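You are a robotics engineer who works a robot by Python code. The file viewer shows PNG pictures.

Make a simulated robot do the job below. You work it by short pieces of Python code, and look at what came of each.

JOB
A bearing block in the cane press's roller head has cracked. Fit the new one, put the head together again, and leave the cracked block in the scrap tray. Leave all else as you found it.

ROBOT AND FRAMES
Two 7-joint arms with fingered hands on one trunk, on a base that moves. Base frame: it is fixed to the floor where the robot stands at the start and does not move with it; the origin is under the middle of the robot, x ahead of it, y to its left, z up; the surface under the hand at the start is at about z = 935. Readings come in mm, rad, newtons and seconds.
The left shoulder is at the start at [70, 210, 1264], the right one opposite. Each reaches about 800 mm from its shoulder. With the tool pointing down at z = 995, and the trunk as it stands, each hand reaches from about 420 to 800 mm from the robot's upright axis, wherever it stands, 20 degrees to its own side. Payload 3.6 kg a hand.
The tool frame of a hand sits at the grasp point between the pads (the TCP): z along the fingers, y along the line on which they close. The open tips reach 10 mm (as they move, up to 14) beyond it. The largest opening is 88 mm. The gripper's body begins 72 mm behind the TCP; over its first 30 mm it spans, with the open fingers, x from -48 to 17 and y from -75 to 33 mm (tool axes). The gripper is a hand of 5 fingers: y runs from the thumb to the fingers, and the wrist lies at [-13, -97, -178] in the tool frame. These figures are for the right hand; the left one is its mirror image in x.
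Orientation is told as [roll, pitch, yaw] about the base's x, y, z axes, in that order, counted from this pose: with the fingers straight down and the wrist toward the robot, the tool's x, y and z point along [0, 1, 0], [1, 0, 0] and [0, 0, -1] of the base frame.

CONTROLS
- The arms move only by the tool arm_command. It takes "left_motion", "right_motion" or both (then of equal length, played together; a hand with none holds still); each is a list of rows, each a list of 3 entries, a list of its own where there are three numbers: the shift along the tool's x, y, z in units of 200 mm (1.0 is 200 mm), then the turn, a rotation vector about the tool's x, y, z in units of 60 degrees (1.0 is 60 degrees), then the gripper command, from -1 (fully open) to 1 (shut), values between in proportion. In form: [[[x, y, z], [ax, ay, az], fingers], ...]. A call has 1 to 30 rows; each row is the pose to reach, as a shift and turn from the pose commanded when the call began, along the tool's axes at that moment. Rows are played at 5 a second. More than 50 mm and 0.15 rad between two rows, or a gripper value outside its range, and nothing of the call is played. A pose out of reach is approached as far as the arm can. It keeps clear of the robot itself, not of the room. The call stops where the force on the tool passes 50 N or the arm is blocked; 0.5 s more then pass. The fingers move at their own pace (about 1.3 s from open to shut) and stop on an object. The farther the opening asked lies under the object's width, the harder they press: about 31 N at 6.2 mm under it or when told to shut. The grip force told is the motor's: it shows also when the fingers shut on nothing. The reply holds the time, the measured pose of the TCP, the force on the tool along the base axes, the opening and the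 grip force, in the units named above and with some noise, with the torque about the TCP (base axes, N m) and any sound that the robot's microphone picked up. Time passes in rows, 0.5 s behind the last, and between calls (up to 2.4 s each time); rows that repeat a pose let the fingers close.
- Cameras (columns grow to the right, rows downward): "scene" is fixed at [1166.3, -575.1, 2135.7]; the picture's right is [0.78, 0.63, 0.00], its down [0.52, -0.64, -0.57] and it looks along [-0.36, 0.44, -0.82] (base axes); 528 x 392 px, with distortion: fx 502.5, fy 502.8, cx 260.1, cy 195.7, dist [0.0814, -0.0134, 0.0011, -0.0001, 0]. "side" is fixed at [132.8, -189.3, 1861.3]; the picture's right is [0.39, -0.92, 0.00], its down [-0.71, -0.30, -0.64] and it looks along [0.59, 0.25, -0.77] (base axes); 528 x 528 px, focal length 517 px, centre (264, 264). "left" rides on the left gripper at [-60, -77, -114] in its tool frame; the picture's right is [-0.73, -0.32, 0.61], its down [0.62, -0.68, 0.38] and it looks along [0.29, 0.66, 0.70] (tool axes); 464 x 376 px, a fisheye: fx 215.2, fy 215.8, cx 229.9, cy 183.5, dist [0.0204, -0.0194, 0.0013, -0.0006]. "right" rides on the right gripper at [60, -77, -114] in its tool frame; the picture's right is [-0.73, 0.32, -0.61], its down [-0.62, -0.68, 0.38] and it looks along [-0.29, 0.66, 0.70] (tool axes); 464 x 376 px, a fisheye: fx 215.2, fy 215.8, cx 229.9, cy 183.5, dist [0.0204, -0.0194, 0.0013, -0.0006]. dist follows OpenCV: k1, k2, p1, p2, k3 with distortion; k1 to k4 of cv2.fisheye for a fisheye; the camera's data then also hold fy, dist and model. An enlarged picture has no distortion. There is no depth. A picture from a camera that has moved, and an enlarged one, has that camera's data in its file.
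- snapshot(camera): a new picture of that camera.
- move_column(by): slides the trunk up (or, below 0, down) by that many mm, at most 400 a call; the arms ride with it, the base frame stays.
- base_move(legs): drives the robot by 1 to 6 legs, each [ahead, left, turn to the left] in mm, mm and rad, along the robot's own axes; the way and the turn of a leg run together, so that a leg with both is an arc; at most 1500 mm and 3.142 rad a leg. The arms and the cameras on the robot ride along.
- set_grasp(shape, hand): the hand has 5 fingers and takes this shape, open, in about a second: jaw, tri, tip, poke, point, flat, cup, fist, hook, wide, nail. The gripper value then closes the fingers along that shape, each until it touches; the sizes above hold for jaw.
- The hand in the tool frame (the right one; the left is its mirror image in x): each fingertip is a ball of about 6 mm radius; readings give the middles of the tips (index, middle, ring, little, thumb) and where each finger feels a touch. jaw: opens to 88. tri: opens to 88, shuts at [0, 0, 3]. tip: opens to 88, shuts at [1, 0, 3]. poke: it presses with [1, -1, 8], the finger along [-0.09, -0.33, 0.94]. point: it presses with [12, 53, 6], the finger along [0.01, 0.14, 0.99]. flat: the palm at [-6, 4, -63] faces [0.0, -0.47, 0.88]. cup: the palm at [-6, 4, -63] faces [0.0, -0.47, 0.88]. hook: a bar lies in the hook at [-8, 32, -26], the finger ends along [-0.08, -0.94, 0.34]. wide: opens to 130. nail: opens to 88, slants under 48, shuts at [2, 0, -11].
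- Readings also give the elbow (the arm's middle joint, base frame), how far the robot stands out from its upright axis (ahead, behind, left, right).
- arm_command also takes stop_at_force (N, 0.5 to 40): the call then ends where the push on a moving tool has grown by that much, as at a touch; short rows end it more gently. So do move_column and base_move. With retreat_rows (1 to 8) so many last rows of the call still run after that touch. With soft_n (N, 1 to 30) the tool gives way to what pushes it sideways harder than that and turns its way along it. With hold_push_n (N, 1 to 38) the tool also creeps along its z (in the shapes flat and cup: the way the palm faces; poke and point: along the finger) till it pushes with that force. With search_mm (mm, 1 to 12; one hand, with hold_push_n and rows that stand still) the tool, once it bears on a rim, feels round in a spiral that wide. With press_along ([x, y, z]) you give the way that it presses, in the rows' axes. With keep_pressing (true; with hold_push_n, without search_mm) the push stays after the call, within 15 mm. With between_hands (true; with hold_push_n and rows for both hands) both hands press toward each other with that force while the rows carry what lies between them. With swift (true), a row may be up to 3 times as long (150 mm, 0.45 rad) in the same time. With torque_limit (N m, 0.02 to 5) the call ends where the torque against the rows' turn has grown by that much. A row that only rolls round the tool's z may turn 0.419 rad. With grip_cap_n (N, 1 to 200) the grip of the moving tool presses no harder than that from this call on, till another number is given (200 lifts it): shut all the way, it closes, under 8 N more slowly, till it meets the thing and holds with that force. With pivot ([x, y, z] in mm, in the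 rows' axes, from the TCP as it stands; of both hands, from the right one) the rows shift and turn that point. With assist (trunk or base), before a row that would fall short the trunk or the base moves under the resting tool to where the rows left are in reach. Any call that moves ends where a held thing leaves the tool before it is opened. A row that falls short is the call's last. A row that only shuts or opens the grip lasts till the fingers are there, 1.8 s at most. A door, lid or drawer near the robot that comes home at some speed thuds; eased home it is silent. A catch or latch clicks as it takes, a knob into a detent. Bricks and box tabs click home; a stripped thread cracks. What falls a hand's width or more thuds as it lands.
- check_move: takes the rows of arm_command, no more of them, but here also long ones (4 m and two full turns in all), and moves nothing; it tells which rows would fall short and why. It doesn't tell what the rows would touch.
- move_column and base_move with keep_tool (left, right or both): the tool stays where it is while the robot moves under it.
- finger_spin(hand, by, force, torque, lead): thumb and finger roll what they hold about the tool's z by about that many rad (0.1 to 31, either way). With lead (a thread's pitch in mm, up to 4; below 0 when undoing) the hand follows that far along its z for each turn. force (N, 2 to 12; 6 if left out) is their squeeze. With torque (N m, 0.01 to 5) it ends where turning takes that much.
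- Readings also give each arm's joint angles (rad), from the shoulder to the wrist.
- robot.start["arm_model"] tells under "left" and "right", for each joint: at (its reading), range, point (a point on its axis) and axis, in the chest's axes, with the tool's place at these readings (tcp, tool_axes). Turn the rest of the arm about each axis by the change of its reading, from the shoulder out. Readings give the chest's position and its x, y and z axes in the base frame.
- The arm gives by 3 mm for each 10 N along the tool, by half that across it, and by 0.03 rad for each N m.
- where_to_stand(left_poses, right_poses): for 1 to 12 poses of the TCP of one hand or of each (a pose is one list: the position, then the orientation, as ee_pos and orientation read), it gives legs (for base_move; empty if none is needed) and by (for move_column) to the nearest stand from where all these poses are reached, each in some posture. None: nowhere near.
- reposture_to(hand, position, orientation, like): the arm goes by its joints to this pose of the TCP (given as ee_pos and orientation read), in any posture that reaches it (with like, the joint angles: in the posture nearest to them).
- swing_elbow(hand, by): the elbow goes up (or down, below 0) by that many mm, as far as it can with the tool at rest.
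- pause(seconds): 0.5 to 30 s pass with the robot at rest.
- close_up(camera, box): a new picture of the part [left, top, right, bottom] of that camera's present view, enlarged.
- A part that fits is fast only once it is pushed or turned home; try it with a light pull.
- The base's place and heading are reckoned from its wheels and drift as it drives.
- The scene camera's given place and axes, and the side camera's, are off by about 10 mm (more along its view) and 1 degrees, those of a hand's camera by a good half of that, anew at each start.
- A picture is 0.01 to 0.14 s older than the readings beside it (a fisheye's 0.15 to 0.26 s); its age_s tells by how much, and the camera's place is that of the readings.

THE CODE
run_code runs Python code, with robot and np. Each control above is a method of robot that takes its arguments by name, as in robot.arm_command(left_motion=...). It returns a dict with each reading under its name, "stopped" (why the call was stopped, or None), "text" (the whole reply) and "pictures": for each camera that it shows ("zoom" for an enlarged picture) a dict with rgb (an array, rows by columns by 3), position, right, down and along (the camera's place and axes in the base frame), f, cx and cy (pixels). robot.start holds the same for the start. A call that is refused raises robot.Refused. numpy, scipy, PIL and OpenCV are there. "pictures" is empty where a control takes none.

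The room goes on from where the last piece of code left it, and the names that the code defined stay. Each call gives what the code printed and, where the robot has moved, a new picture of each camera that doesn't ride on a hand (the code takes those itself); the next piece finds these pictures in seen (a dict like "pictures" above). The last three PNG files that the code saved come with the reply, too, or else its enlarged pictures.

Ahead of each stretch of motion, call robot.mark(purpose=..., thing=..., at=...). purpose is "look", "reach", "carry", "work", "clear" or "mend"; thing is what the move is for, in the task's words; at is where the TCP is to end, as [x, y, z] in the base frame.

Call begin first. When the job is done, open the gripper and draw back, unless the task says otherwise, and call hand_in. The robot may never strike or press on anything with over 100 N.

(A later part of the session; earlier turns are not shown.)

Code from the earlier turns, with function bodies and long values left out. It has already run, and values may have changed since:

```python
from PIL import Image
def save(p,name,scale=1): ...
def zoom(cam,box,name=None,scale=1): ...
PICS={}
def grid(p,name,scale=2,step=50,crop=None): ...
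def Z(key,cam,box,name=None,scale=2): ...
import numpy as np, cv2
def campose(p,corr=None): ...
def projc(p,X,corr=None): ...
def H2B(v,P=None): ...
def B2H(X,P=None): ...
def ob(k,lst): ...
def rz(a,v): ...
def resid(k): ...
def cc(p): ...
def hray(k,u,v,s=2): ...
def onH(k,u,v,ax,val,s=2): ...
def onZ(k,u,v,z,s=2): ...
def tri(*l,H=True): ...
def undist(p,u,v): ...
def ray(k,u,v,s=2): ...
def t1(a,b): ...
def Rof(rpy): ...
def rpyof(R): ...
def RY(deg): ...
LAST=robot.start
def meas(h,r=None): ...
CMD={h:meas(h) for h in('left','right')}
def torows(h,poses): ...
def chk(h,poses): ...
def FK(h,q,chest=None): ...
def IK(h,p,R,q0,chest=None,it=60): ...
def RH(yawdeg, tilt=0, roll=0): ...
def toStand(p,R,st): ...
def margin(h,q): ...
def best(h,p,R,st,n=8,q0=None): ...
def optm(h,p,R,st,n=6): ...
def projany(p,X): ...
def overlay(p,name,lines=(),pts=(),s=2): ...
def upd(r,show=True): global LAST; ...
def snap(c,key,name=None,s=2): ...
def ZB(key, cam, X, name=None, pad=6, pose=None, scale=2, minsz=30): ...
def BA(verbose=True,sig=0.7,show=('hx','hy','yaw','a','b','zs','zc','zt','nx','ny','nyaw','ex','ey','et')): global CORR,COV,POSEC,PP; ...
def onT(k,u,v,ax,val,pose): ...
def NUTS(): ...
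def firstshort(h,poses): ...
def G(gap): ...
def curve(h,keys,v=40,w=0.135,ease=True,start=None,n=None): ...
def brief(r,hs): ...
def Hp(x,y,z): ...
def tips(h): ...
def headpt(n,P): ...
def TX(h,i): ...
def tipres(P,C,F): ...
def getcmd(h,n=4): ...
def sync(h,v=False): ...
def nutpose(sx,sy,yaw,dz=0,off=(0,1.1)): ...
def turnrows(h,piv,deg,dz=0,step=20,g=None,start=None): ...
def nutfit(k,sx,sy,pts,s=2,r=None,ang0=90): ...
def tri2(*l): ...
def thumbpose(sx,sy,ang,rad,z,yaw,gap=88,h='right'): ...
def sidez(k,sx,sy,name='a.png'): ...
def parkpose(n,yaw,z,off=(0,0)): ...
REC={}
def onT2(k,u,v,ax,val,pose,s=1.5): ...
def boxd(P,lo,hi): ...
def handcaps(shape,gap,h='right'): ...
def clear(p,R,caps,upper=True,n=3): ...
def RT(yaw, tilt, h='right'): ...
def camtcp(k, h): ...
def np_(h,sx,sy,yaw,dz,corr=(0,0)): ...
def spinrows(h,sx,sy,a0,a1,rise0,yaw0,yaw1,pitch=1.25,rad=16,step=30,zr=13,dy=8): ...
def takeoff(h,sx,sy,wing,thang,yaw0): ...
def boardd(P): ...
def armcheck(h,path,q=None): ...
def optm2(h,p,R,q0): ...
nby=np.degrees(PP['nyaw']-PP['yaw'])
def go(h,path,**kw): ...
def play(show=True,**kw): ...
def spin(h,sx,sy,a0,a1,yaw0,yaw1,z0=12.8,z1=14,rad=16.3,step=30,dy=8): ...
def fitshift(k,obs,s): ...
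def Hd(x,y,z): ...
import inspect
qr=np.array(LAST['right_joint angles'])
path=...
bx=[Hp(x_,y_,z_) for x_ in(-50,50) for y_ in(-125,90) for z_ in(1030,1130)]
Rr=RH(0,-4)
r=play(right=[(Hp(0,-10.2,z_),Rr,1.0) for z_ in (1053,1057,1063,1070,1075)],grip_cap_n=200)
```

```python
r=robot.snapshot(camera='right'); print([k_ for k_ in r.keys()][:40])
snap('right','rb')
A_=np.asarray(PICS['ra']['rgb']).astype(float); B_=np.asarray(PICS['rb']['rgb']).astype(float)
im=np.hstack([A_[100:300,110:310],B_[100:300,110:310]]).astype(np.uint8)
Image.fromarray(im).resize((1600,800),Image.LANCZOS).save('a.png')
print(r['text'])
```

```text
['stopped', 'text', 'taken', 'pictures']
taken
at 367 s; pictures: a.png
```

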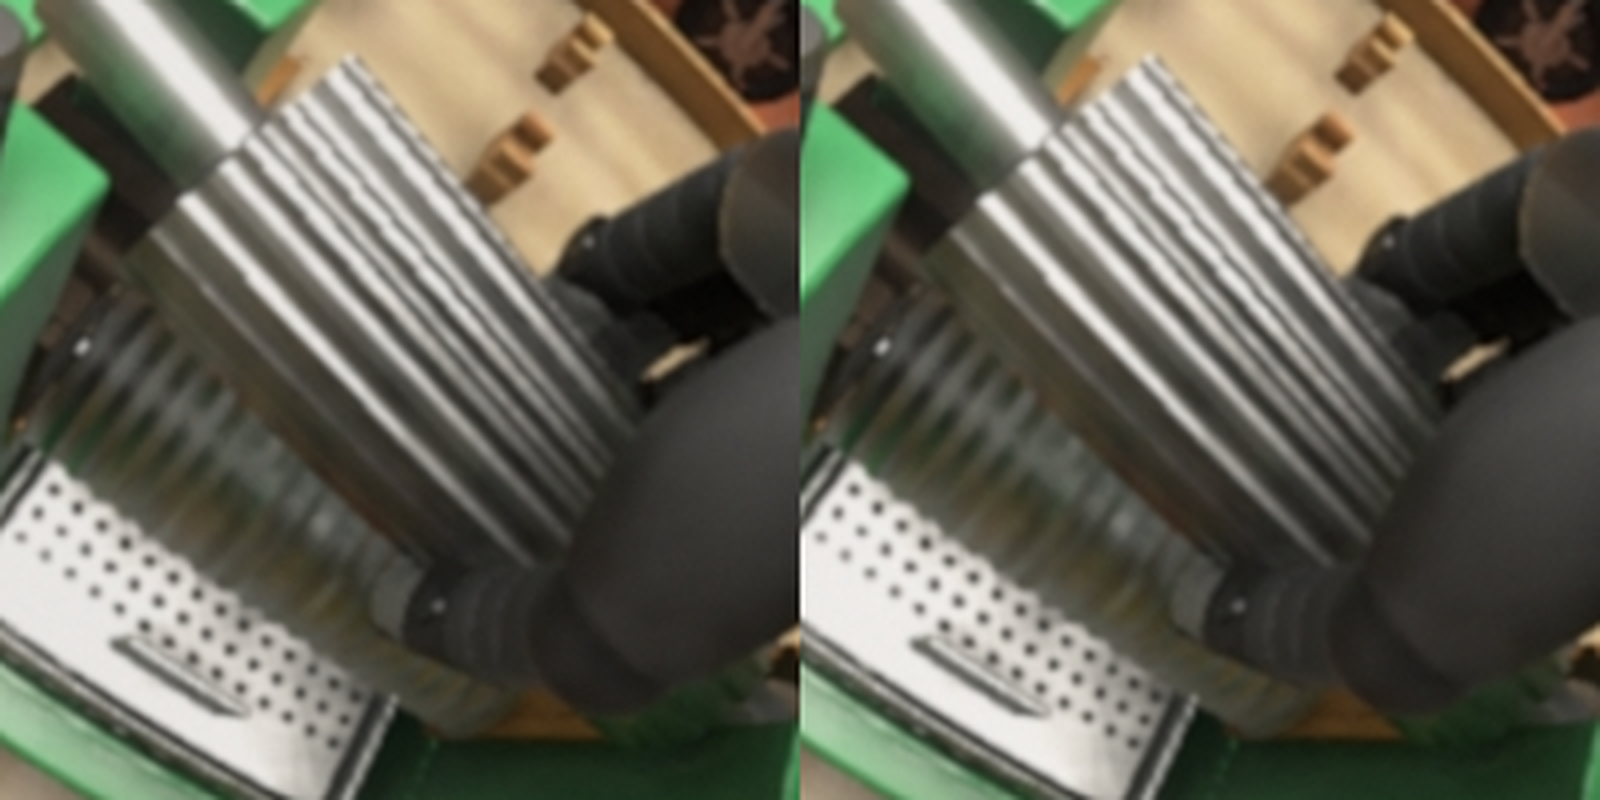

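```python
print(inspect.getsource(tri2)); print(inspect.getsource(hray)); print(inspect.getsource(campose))
snap('side','side_n'); snap('scene','scene_n')
gb2=[Hp(x_,y_,z_) for x_ in(-35,35) for y_ in(-125,-88) for z_ in(1020,1115)]
ZB('g2_side','side',gb2,'a.png',pad=2); ZB('g2_scene','scene',gb2,'b.png',pad=2)
ZB('l2','left',[Hp(x_,y_,z_) for x_ in(-35,35) for y_ in(55,95) for z_ in(1030,1125)],'c.png',pad=2)
```

```text
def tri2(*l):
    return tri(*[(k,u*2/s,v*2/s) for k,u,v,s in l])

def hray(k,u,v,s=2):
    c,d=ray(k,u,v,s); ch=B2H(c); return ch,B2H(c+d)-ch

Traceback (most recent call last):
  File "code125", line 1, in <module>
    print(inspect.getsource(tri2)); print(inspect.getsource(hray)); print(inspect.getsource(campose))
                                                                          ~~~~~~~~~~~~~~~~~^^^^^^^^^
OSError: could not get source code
at 367 s; pictures: none, as the robot has not moved
```

```python
snap('side','side_n'); snap('scene','scene_n')
gb2=[Hp(x_,y_,z_) for x_ in(-35,35) for y_ in(-125,-88) for z_ in(1020,1115)]
ZB('g2_side','side',gb2,'a.png',pad=2); ZB('g2_scene','scene',gb2,'b.png',pad=2)
ZB('l2','left',[Hp(x_,y_,z_) for x_ in(-35,35) for y_ in(55,95) for z_ in(1030,1125)],'c.png',pad=2)
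print(tri2(('gear0_side',612,496,2),('gear0_scene',463,364,2)))
```

```text
(array([   0.06, -119.24, 1058.68]), [0.16, 0.16])
at 367 s; pictures: a.png, b.png, c.png
```

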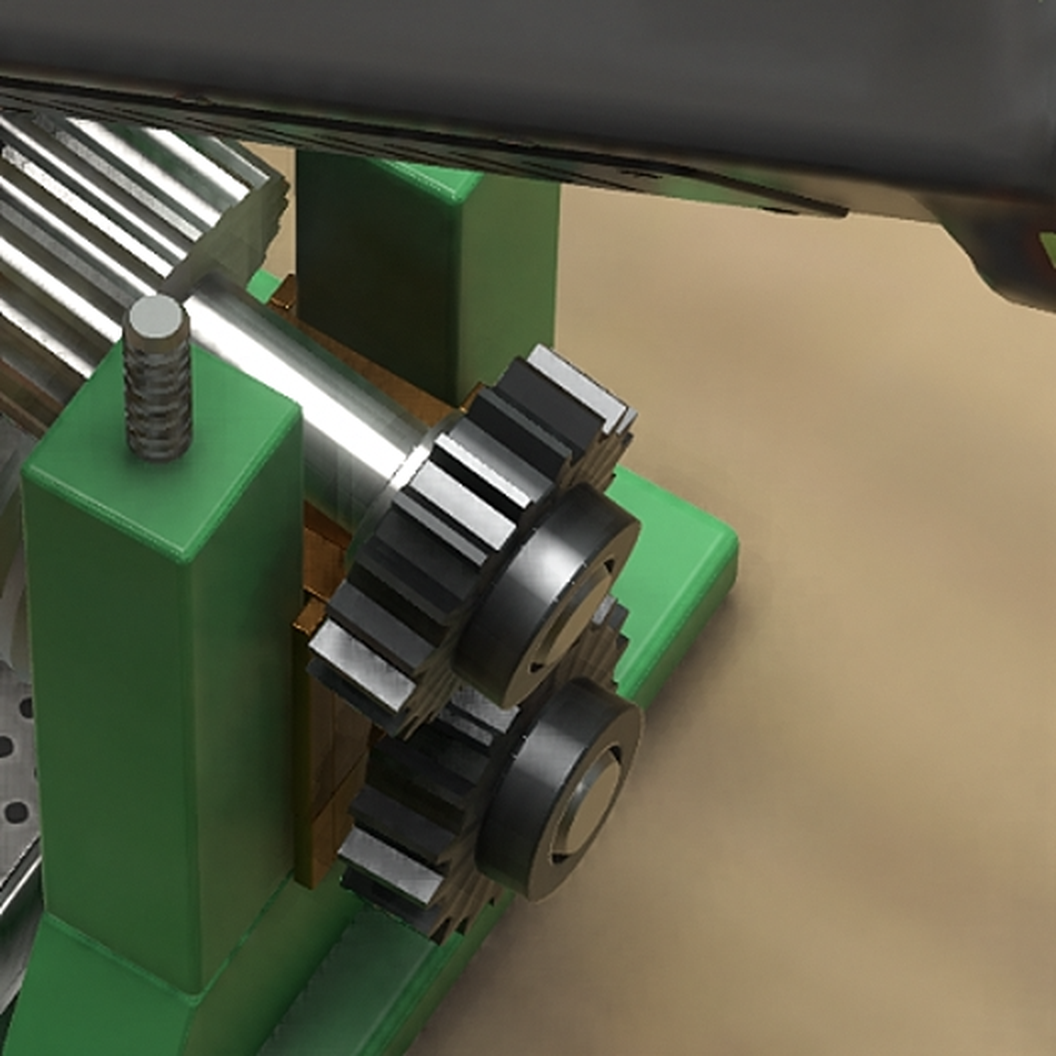

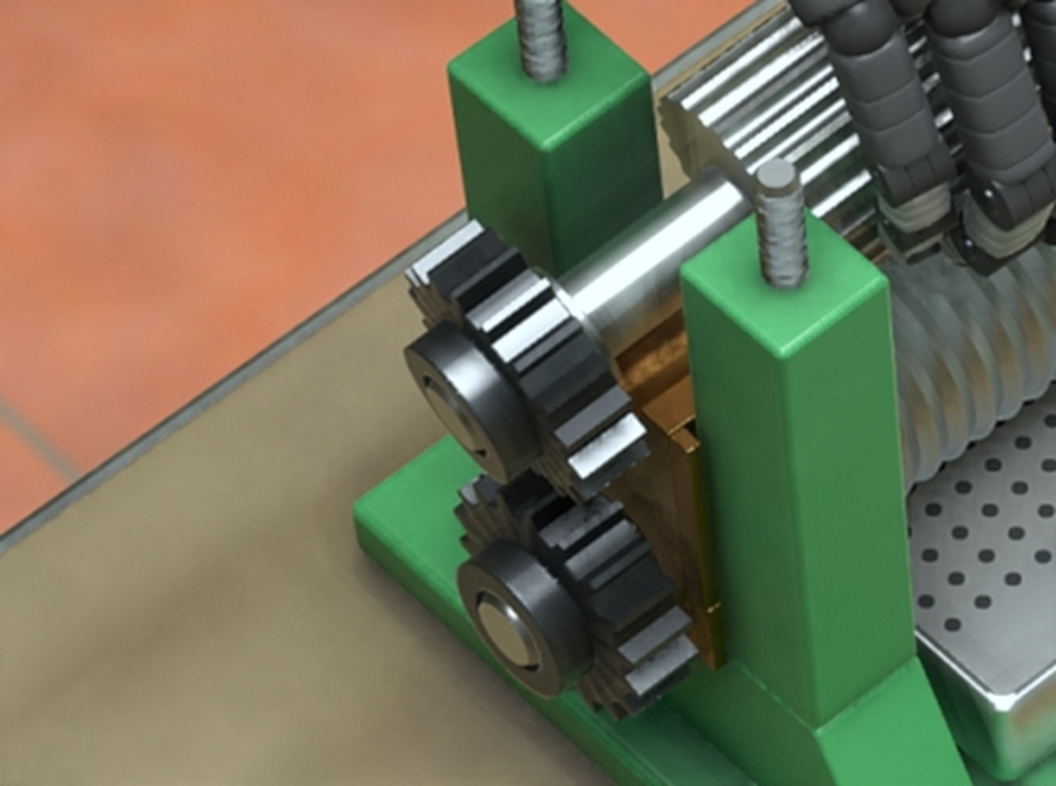

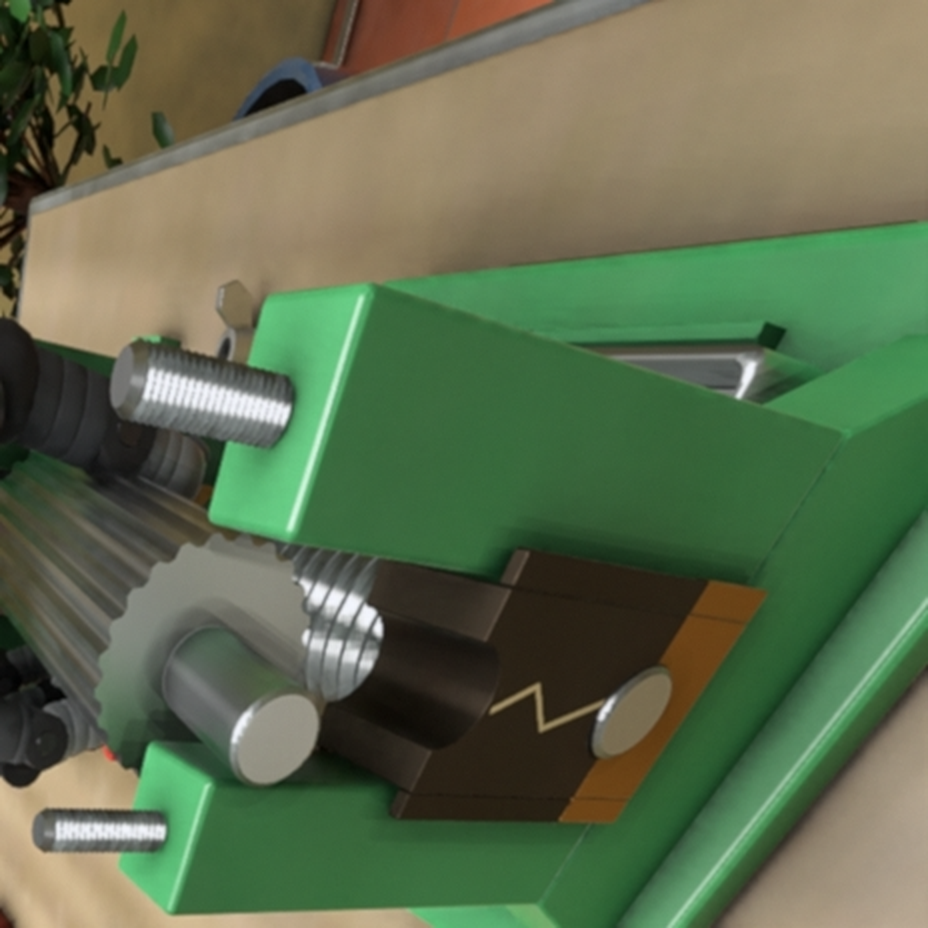

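```python
E1=tri2(('g2_side',577,613,2),('g2_scene',446,412,2)); print(E1)
ZB('e_sc','scene',[Hp(x_,y_,z_) for x_ in(-20,25) for y_ in(55,95) for z_ in(1075,1125)],'a.png',pad=2)
ZB('e_r','right',[Hp(x_,y_,z_) for x_ in(-25,30) for y_ in(50,100) for z_ in(1075,1125)],'b.png',pad=2)
for yy in (89,90,91): print(onH('l2',280,739,'y',yy))
```

```text
(array([  -6.62, -118.96, 1069.52]), [0.23, 0.23])
[  11.26   89.   1091.06]
[  11.02   90.   1091.9 ]
[  10.79   91.   1092.74]
at 367 s; pictures: a.png, b.png
```

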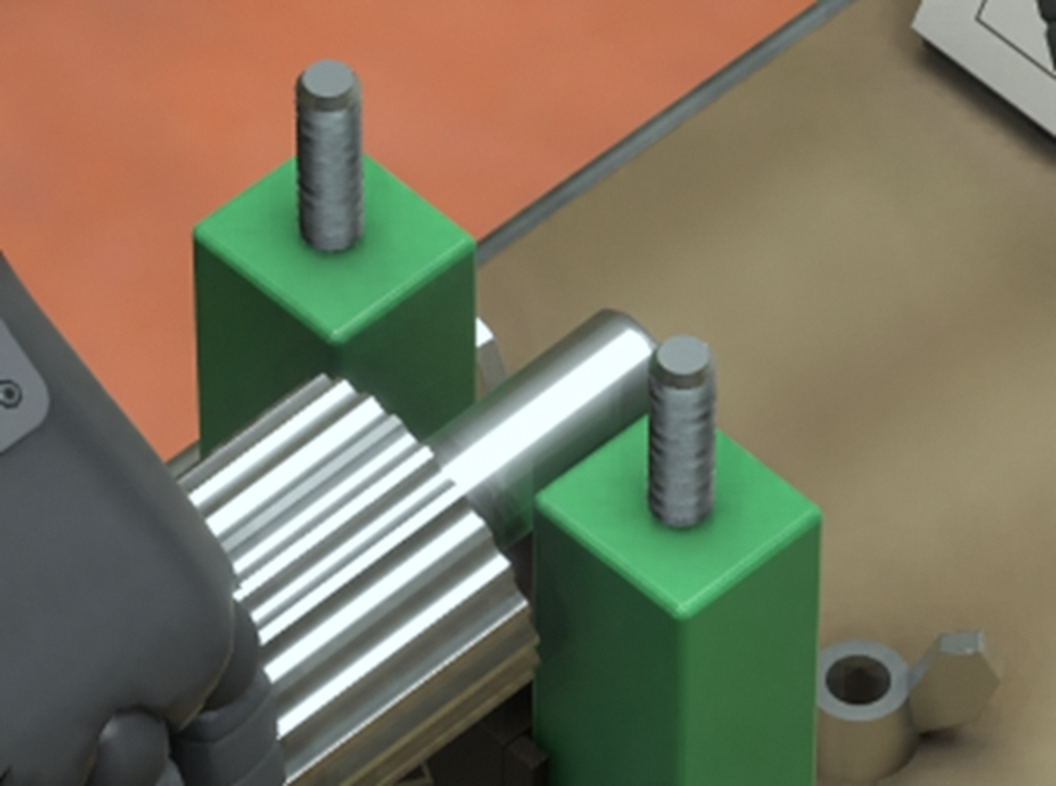

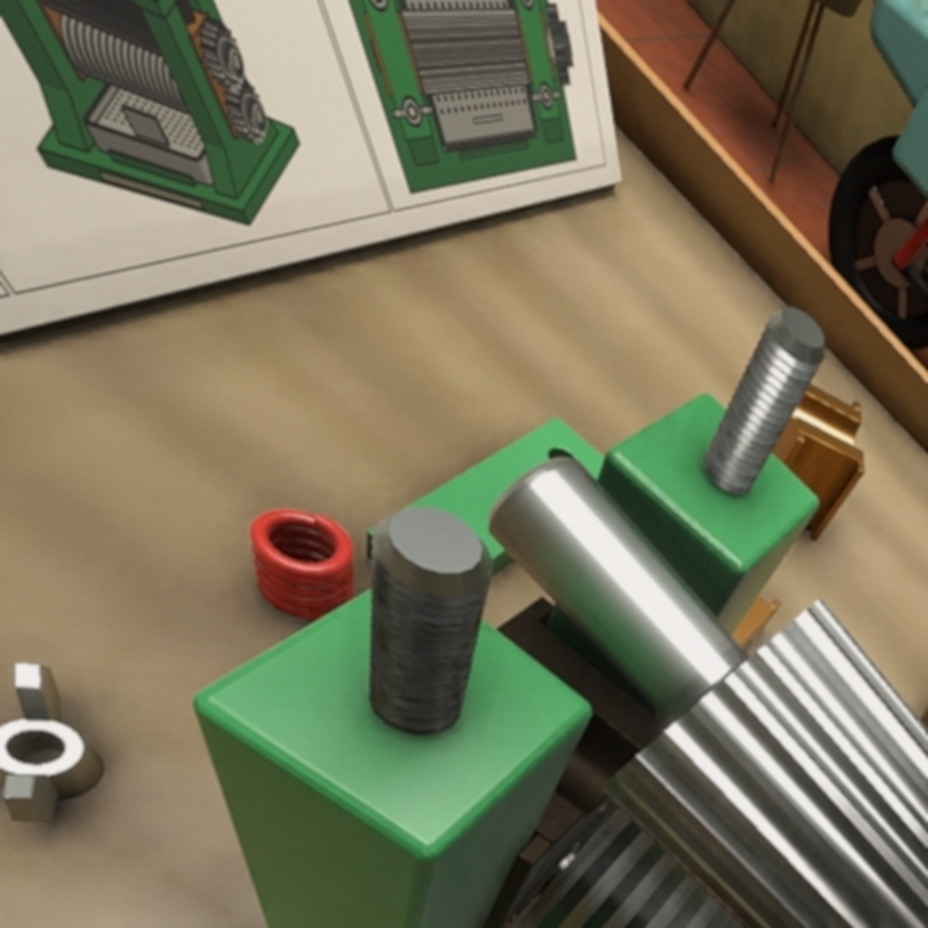

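```python
rb=[Hp(x_,y_,z_) for x_ in(170,300) for y_ in(-200,20) for z_ in(943,975)]
ZB('rs_scene','scene',rb,'a.png',pad=2); ZB('rs_side','side',rb,'b.png',pad=2)
E2=tri2(('l2',280,739,2),('e_sc',627,338,2)); print(E2)
print([k_ for k_ in PICS if 'rest' in k_.lower()])
```

```text
(array([   7.14,   92.89, 1096.46]), [3.33, 3.33])
[]
at 367 s; pictures: a.png, b.png
```

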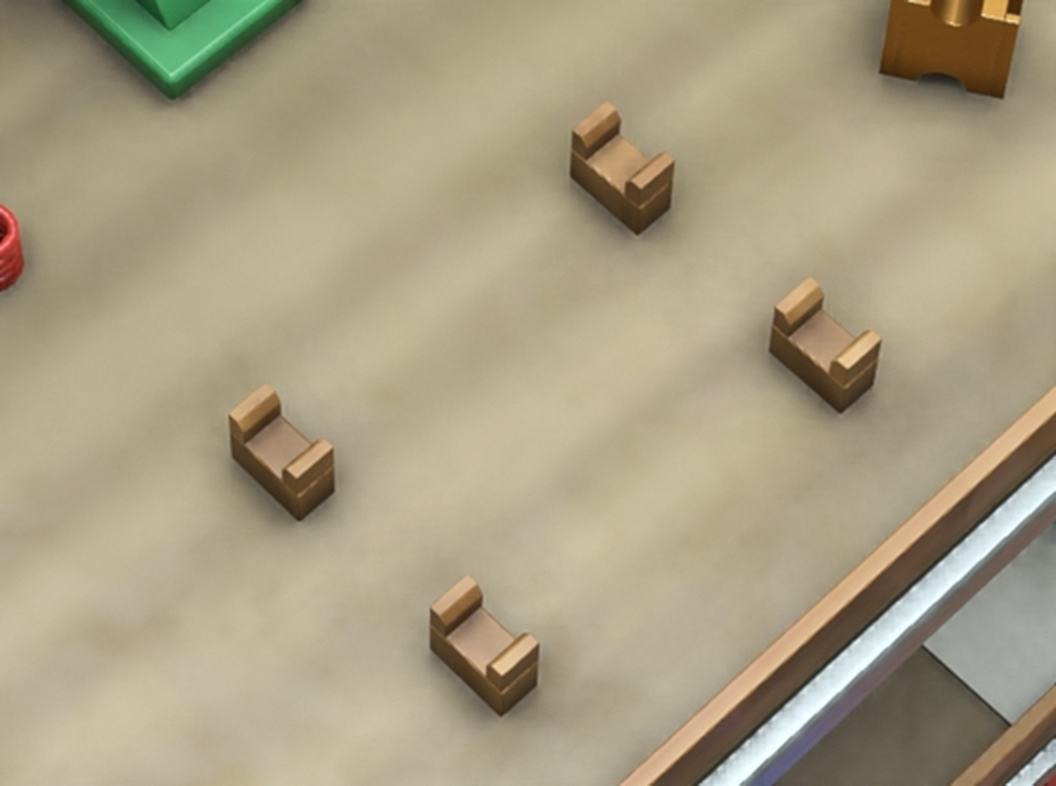

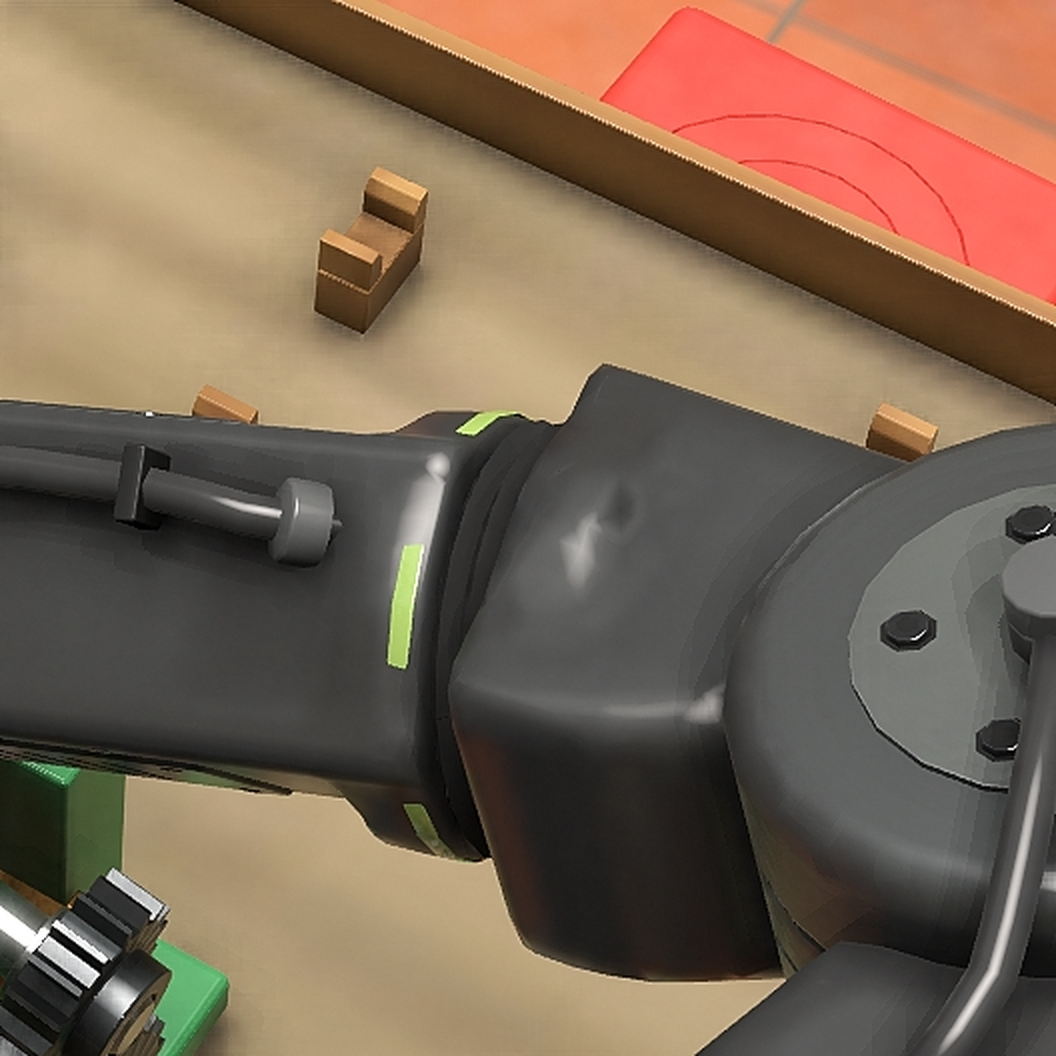

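```python
for nm,(u_,v_) in dict(nL=(622,163),nR=(281,447),fL=(825,339),fR=(484,640)).items(): print(nm,onH('rs_scene',u_,v_,'z',960).round(1))
print('ear tops',onH('rs_scene',597,117,'z',969).round(1),onH('rs_scene',651,168,'z',969).round(1), tri2(('rs_scene',800,292,2),('rs_side',350,247,2)))
def capsW(p_,R_,caps): return [(n_,p_+R_@a_,p_+R_@b_,r_) for n_,a_,b_,r_ in caps]
def capdist(A,B,n=2):
    t_=np.linspace(0,1,11)[:,None]; out=[]
    for n1,a1,b1,r1 in A:
        for n2,a2,b2,r2 in B:
            d_=np.linalg.norm((a1+t_*(b1-a1))[:,None]-(a2+t_*(b2-a2))[None],axis=2).min()-r1-r2; out.append((round(d_),n1,n2))
    return sorted(out)[:n]
Rlev=RH(4,-4,-6.7)
for xr in (200,290):
    pr_=Hp(xr,-101,985); RW=capsW(pr_,Rlev,handcaps('jaw',26,'right'))+[('roller',Hp(xr,-150,993),Hp(xr,-55,993),23),('shaft',Hp(xr,-50,993),Hp(xr,-8,993),8)]
    print(xr,optm2('right',pr_,Rlev,qr))
    for spot in ((127,0),(125,20),(120,25)):
        print('  ',spot,capdist(RW,capsW(Hp(*spot,972),RT(-90,-5,'left'),handcaps('jaw',50,'left'))), capdist(RW,capsW(Hp(*spot,1080),RT(-90,10,'left'),handcaps('jaw',32,'left'))))
    print('   new',capdist(RW,capsW(Hp(236,105,982),RT(nby-90,15,'left'),handcaps('jaw',60,'left'))))
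```

```text
nL [199.4 -14.1 960. ]
nR [ 199.4 -164.3  960. ]
fL [289.2 -14.  960. ]
fR [ 289.4 -164.1  960. ]
ear tops [185.2 -11.8 969. ] [210.8 -12.9 969. ] (array([276.57, -14.15, 973.04]), [0.6, 0.6])
200 (0.0, 0.34, 2, array([ 1.24, -0.07, -1.73,  0.74,  0.87, -0.96,  1.01]), array([ -86., -285., 1269.]))
   (127, 0) [(11, 'roller', 'little'), (12, 'roller', 'little')] [(-25, 'cam', 'index2'), (-24, 'cam', 'mid')]
   (125, 20) [(21, 'shaft', 'little'), (21, 'shaft', 'little')] [(-13, 'cam', 'index2'), (-13, 'cam', 'index2')]
   (120, 25) [(26, 'shaft', 'little'), (26, 'shaft', 'little')] [(-11, 'cam', 'mid'), (-11, 'cam', 'mid')]
   new [(70, 'shaft', 'index2'), (70, 'shaft', 'index2')]
290 (17.3, 0.14, 2, array([ 1.22, -0.26, -1.69,  0.19,  1.03, -0.66,  0.68]), array([-102., -225., 1270.]))
   (127, 0) [(45, 'cam', 'wrist'), (46, 'cam', 'palm')] [(17, 'cam', 'little'), (17, 'cam', 'little')]
   (125, 20) [(55, 'cam', 'palm'), (60, 'cam', 'palm')] [(22, 'cam', 'little'), (22, 'cam', 'little')]
   (120, 25) [(60, 'cam', 'palm'), (65, 'cam', 'palm')] [(29, 'cam', 'little'), (29, 'cam', 'little')]
   new [(71, 'shaft', 'index2'), (71, 'shaft', 'mid')]
at 367 s; pictures: none, as the robot has not moved
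```

```python
sync('right',True); Rlev=RH(4,-4,-6.7); HOLD=Hp(142,-200,992)
print(optm2('right',HOLD,Rlev,qr), clear(HOLD,Rlev,handcaps('jaw',26,'right')))
robot.mark(purpose='carry',thing='upper roller',at=list(map(float,HOLD)))
path=curve('right',[(Hp(-0.5,-10.5,1105),Rlev,1.0,10),(Hp(0,-11,1148),Rlev,1.0,15)])
print(len(path))
r=go('right',path,grip_cap_n=200); tips('right')
ZB('g2_side','side',[Hp(x_,y_,z_) for x_ in(-35,35) for y_ in(-125,-88) for z_ in(1110,1190)],'a.png',pad=2)
ZB('g2_scene','scene',[Hp(x_,y_,z_) for x_ in(-35,35) for y_ in(-125,95) for z_ in(1110,1190)],'b.png',pad=2)
ZB('l2','left',[Hp(x_,y_,z_) for x_ in(-35,35) for y_ in(55,95) for z_ in(1100,1185)],'c.png',pad=2)
```

```text
sync right cmd-est [   0.1  -10.4 1075. ] mine [  -0.   -10.2 1075. ] meas [   0.1  -10.4 1074.1]
(0.0, 0.47, 6, array([ 1.45,  0.34, -2.05,  1.41,  0.85, -0.95,  1.39]), array([ -78., -410., 1324.])) [('cam-post', 22.3), ('cam-stud', 30.9), ('cam-gear', 34.7)]
7
t370.0 right H=[  -0.6   -9.2 1147.8] cmdH=[  -0.  -11. 1148.] rpyH=[-6.5  4.4  3.3] F_H=[  0.8   0.3 -16.6] T_H=[0.07 0.02 0.01] gap=24.4 gf=31.4 stopped=None
   > right_touch: [[8.1, 17.8, -1.2], [-9.6, 16.9, 1.4], [-22.4, 18.4, -0.3], [-34.1, 19.1, -10.1], [0.6, -21.5, -4.0]]
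   > right joints allow a turn about the tool's z of: [0.524, -2.443]
right [[8.2, 17.3, 2.3], [-9.0, 19.7, 3.3], [-21.9, 22.5, 0.3], [-33.8, 22.0, -10.4], [0.3, -21.9, 2.7]] q [1.778, -0.059, -1.871, 1.728, 1.168, -1.426, 1.766]
at 370 s; pictures: scene, side, a.png, b.png, c.png
```

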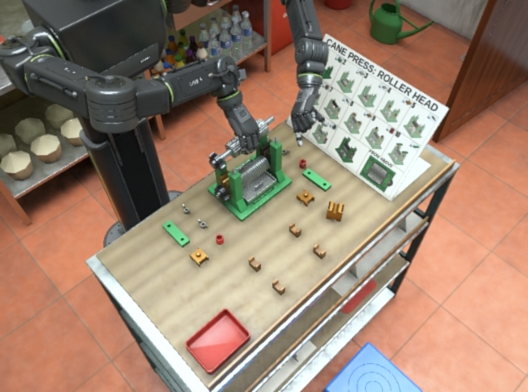

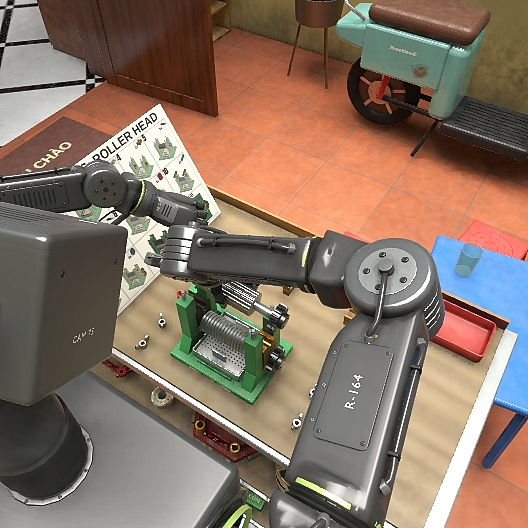

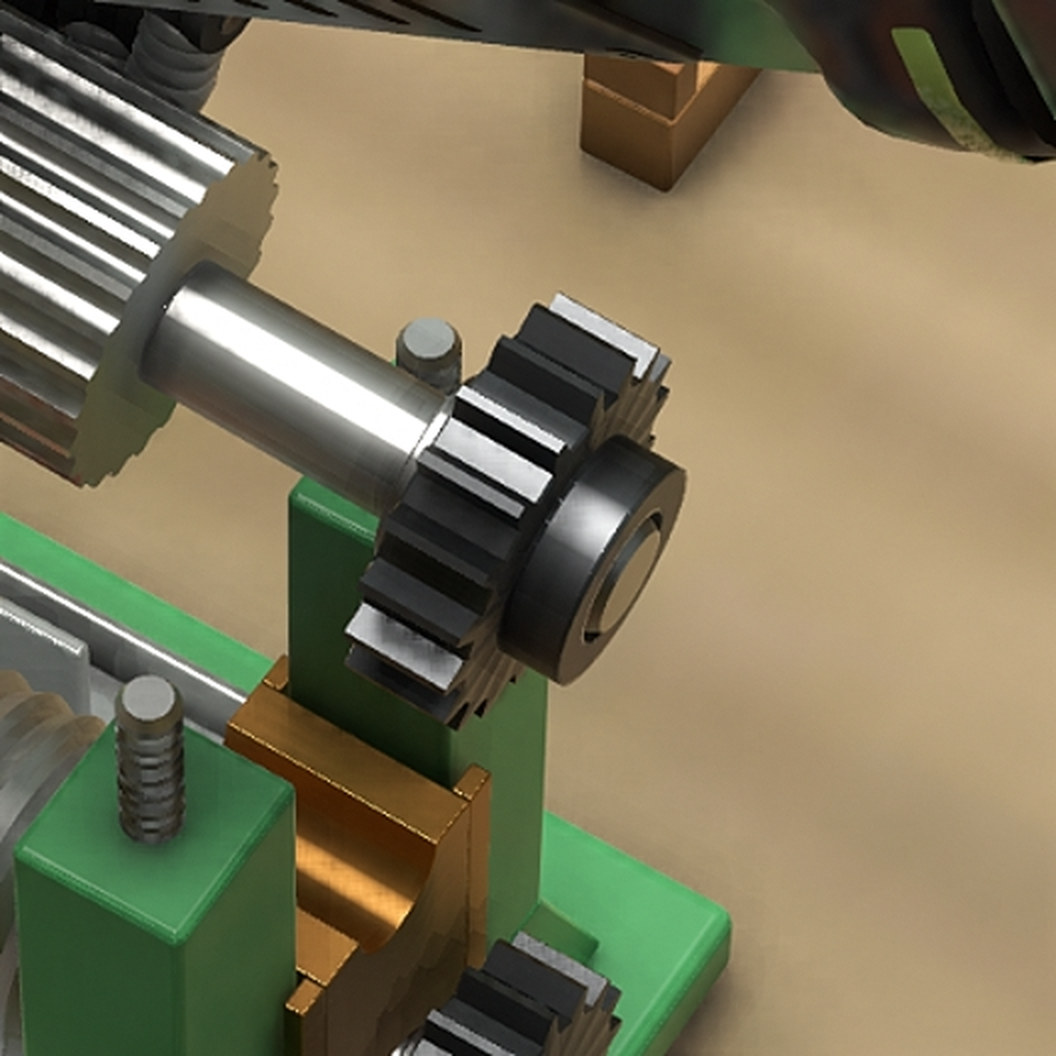

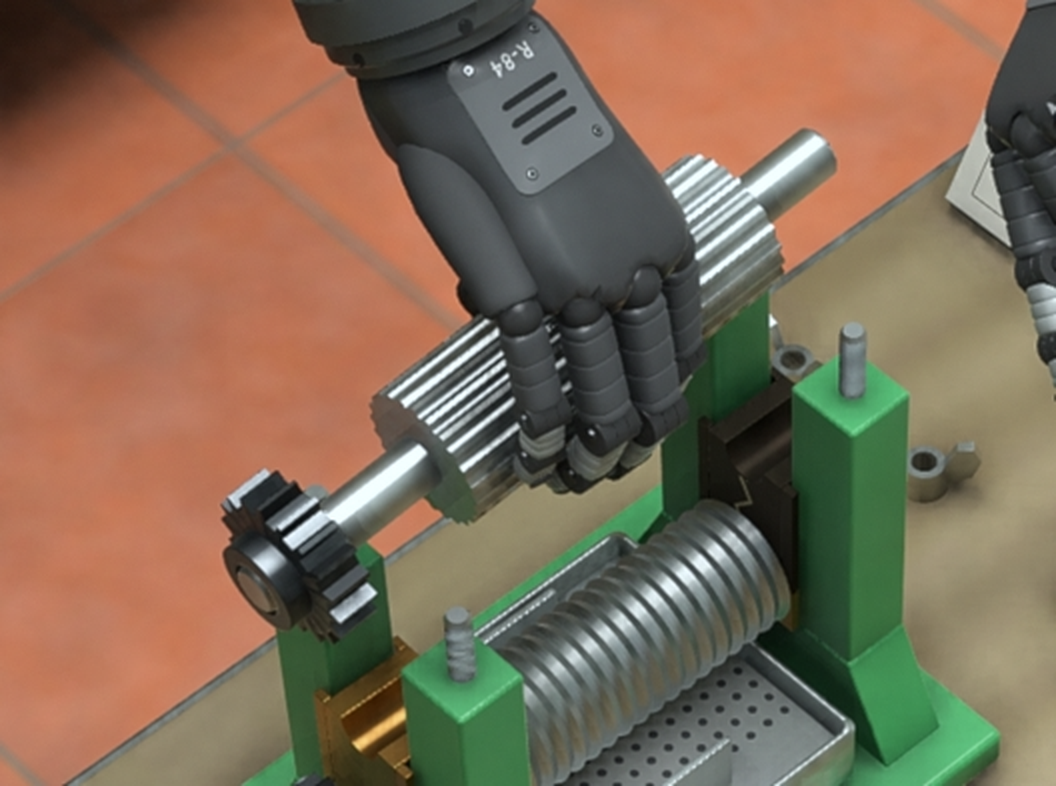

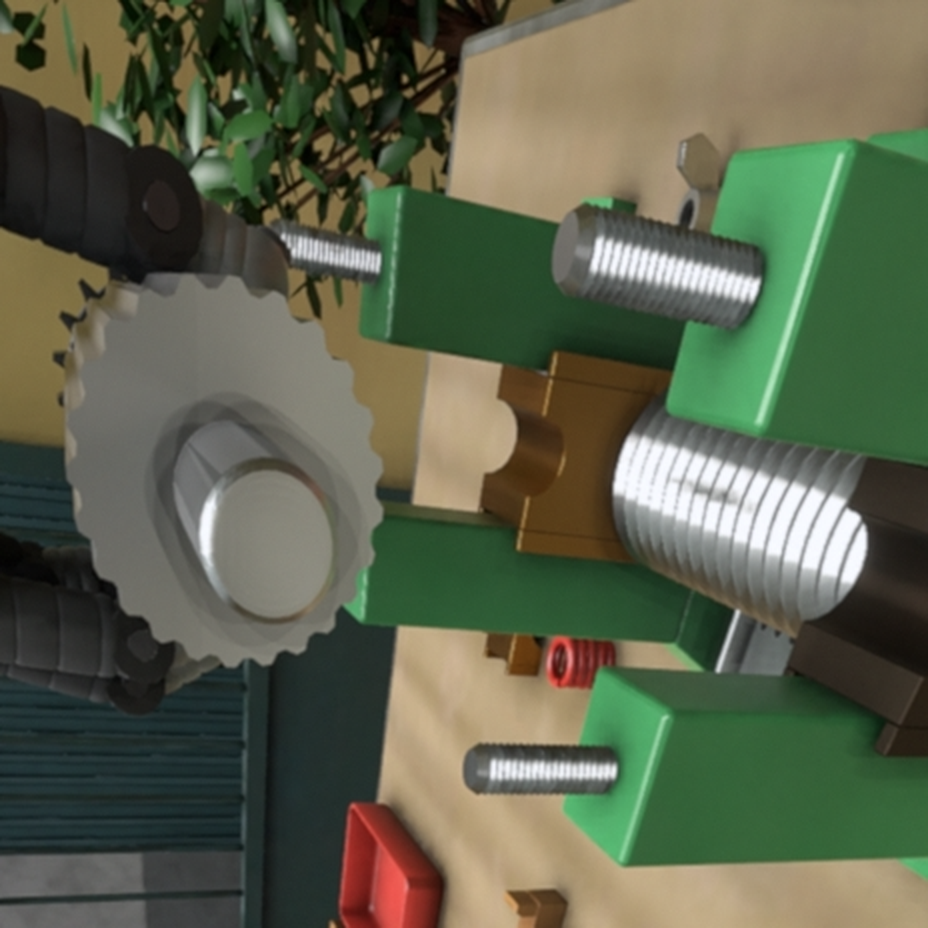

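```python
E1=tri2(('g2_side',631,579,2),('g2_scene',254,590,2)); E2=tri2(('l2',271,543,2),('g2_scene',818,151,2)); print(E1,E2, onH('g2_scene',818,151,'y',91.5))
sync('right',True)
path=curve('right',[(Hp(22,-55,1158),Rlev,1.0,18),(Hp(100,-150,1146),Rlev,1.0,26),(Hp(138,-196,1060),Rlev,1.0,26),(HOLD,Rlev,1.0,18)])
print(len(path))
def rollercaps(p_):
    c_=B2H(p_)+[0,10,8]; f_=lambda y_:Rlev.T@(Hp(c_[0],c_[1]+y_,c_[2])-p_)
    return [('body',f_(-36),f_(36),23),('bodyE',f_(-52),f_(52),17),('shaft',f_(-112),f_(84),8),('gear',f_(-104),f_(-103),27)]
for p_,R_,g_ in path: print(B2H(p_).round(0),clear(p_,R_,handcaps('jaw',26,'right')+rollercaps(p_),upper=False,n=2))
r=go('right',path,grip_cap_n=200); tips('right')
ZB('g2_scene','scene',[Hp(142+x_,y_,z_) for x_ in(-60,60) for y_ in(-320,-95) for z_ in(943,1040)],'b.png',pad=2)
ZB('s1','side',[Hp(x_,y_,z_) for x_ in(-45,45) for y_ in(45,100) for z_ in(1000,1130)],'a.png',pad=2)
```

```text
(array([   0.88, -119.79, 1150.24]), [0.08, 0.08]) (array([   0.69,   90.22, 1166.44]), [0.9, 0.9]) [  -1.64   91.5  1164.62]
sync right cmd-est [  -0.2  -10.5 1148.1] mine [  -0.  -11. 1148.] meas [  -0.6   -9.2 1147.8]
17
[   2.  -17. 1151.] [('gear-stud', 25.8), ('bodyE-stud', 25.9)]
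[   9.  -32. 1155.] [('body-stud', 20.3), ('bodyE-stud', 23.1)]
[  18.  -48. 1158.] [('body-stud', 16.2), ('bodyE-stud', 22.2)]
[  29.  -65. 1158.] [('body-stud', 14.6), ('bodyE-stud', 20.6)]
[  44.  -85. 1157.] [('body-stud', 15.7), ('bodyE-stud', 21.7)]
[  62. -106. 1154.] [('body-stud', 22.7), ('bodyE-stud', 28.8)]
[  80. -127. 1151.] [('body-stud', 34.2), ('bodyE-stud', 40.0)]
[  95. -145. 1148.] [('body-stud', 49.2), ('bodyE-stud', 51.8)]
[ 107. -159. 1140.] [('body-post', 60.9), ('body-stud', 62.4)]
[ 119. -173. 1122.] [('body-post', 67.9), ('bodyE-post', 67.9)]
[ 129. -186. 1097.] [('cam-stud', 72.3), ('bodyE-post', 77.2)]
[ 136. -194. 1072.] [('cam-stud', 59.1), ('cam-post', 71.2)]
[ 139. -197. 1052.] [('cam-stud', 48.9), ('cam-post', 56.6)]
[ 140. -198. 1034.] [('cam-stud', 39.3), ('cam-post', 44.8)]
[ 141. -199. 1016.] [('cam-stud', 33.0), ('cam-post', 34.9)]
[ 142. -200. 1000.] [('cam-post', 25.8), ('cam-stud', 30.8)]
[ 142. -200.  992.] [('cam-post', 22.3), ('gear-table', 30.0)]
t373.9 right H=[ 143.1 -201.2  992.2] cmdH=[ 142. -200.  992.] rpyH=[-6.5  4.3  3.5] F_H=[  0.5  -0.1 -16.2] T_H=[ 0.12  0.05 -0.01] gap=23.9 gf=30.5 stopped=None
   > right_touch: [[8.5, 18.0, -2.1], [-8.6, 18.3, 1.9], [-22.6, 19.4, -1.0], [-34.6, 18.8, -9.6], [2.0, -19.7, -5.0]]
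   > right joints allow a turn about the tool's z of: [1.222, -0.524]
right [[8.2, 17.3, 2.3], [-8.6, 20.1, 4.3], [-23.2, 23.2, 0.9], [-34.7, 23.7, -10.4], [2.3, -20.8, 2.0]] q [1.569, 0.286, -2.215, 1.442, 0.915, -0.866, 1.499]
at 374 s; pictures: scene, side, b.png, a.png
```

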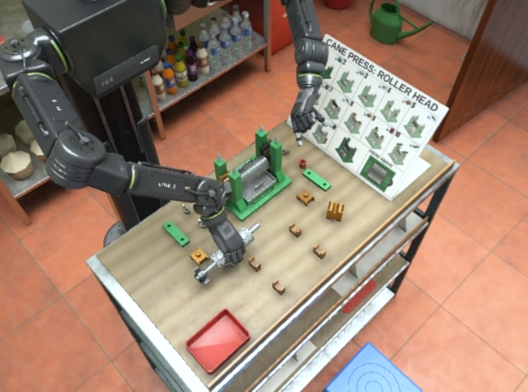

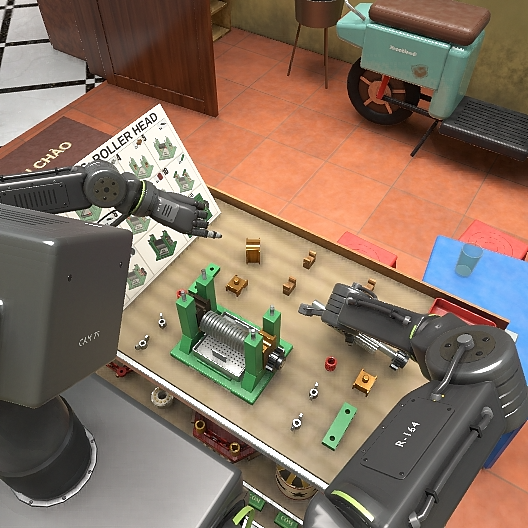

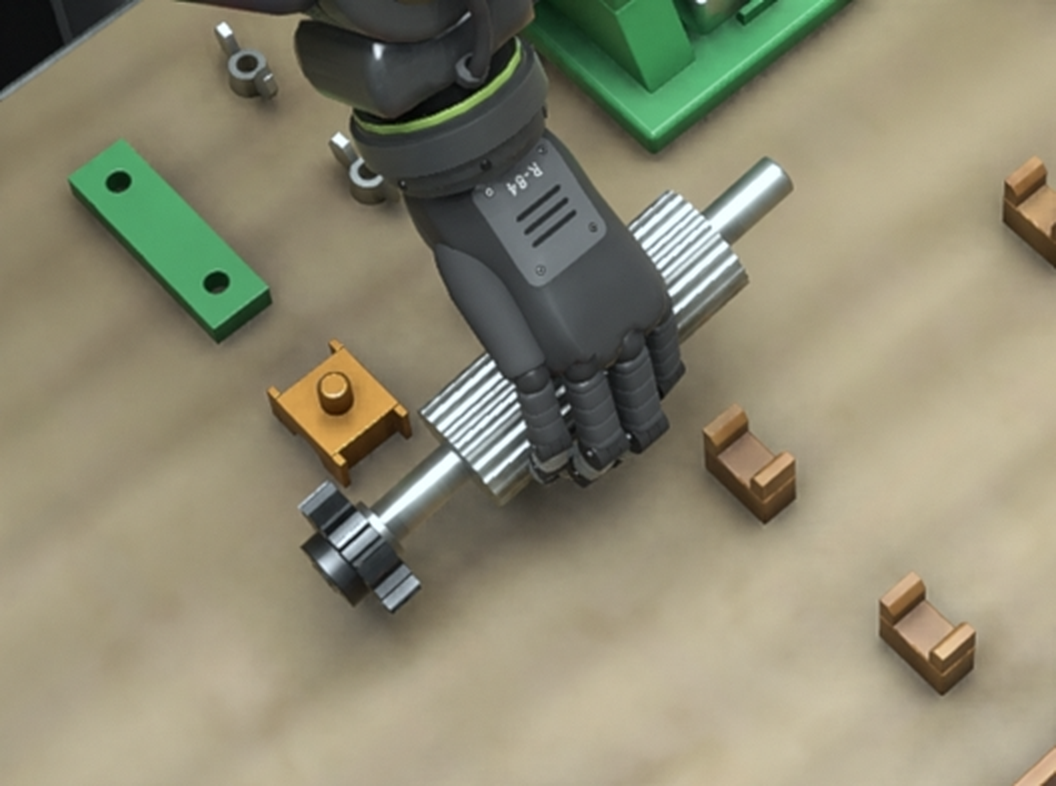

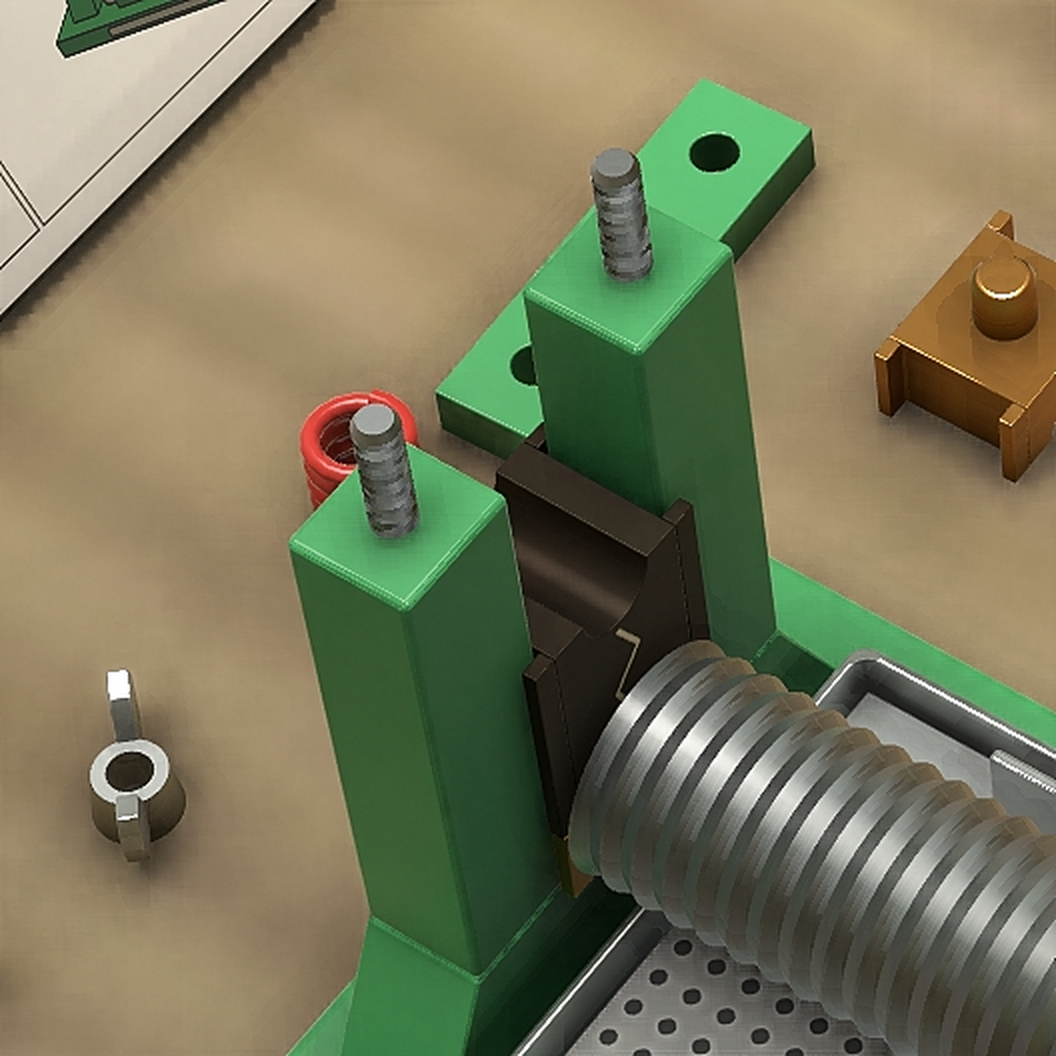

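```python
ZB('g3_side','side',[Hp(142+x_,y_,z_) for x_ in(-40,40) for y_ in(-320,-270) for z_ in(950,1020)],'a.png',pad=2)
ZB('g3_scene','scene',[Hp(142+x_,y_,z_) for x_ in(-40,40) for y_ in(-320,-270) for z_ in(950,1020)],'b.png',pad=2)
snap('right','rc','c.png')
```

```text
at 374 s; pictures: a.png, b.png, c.png
```

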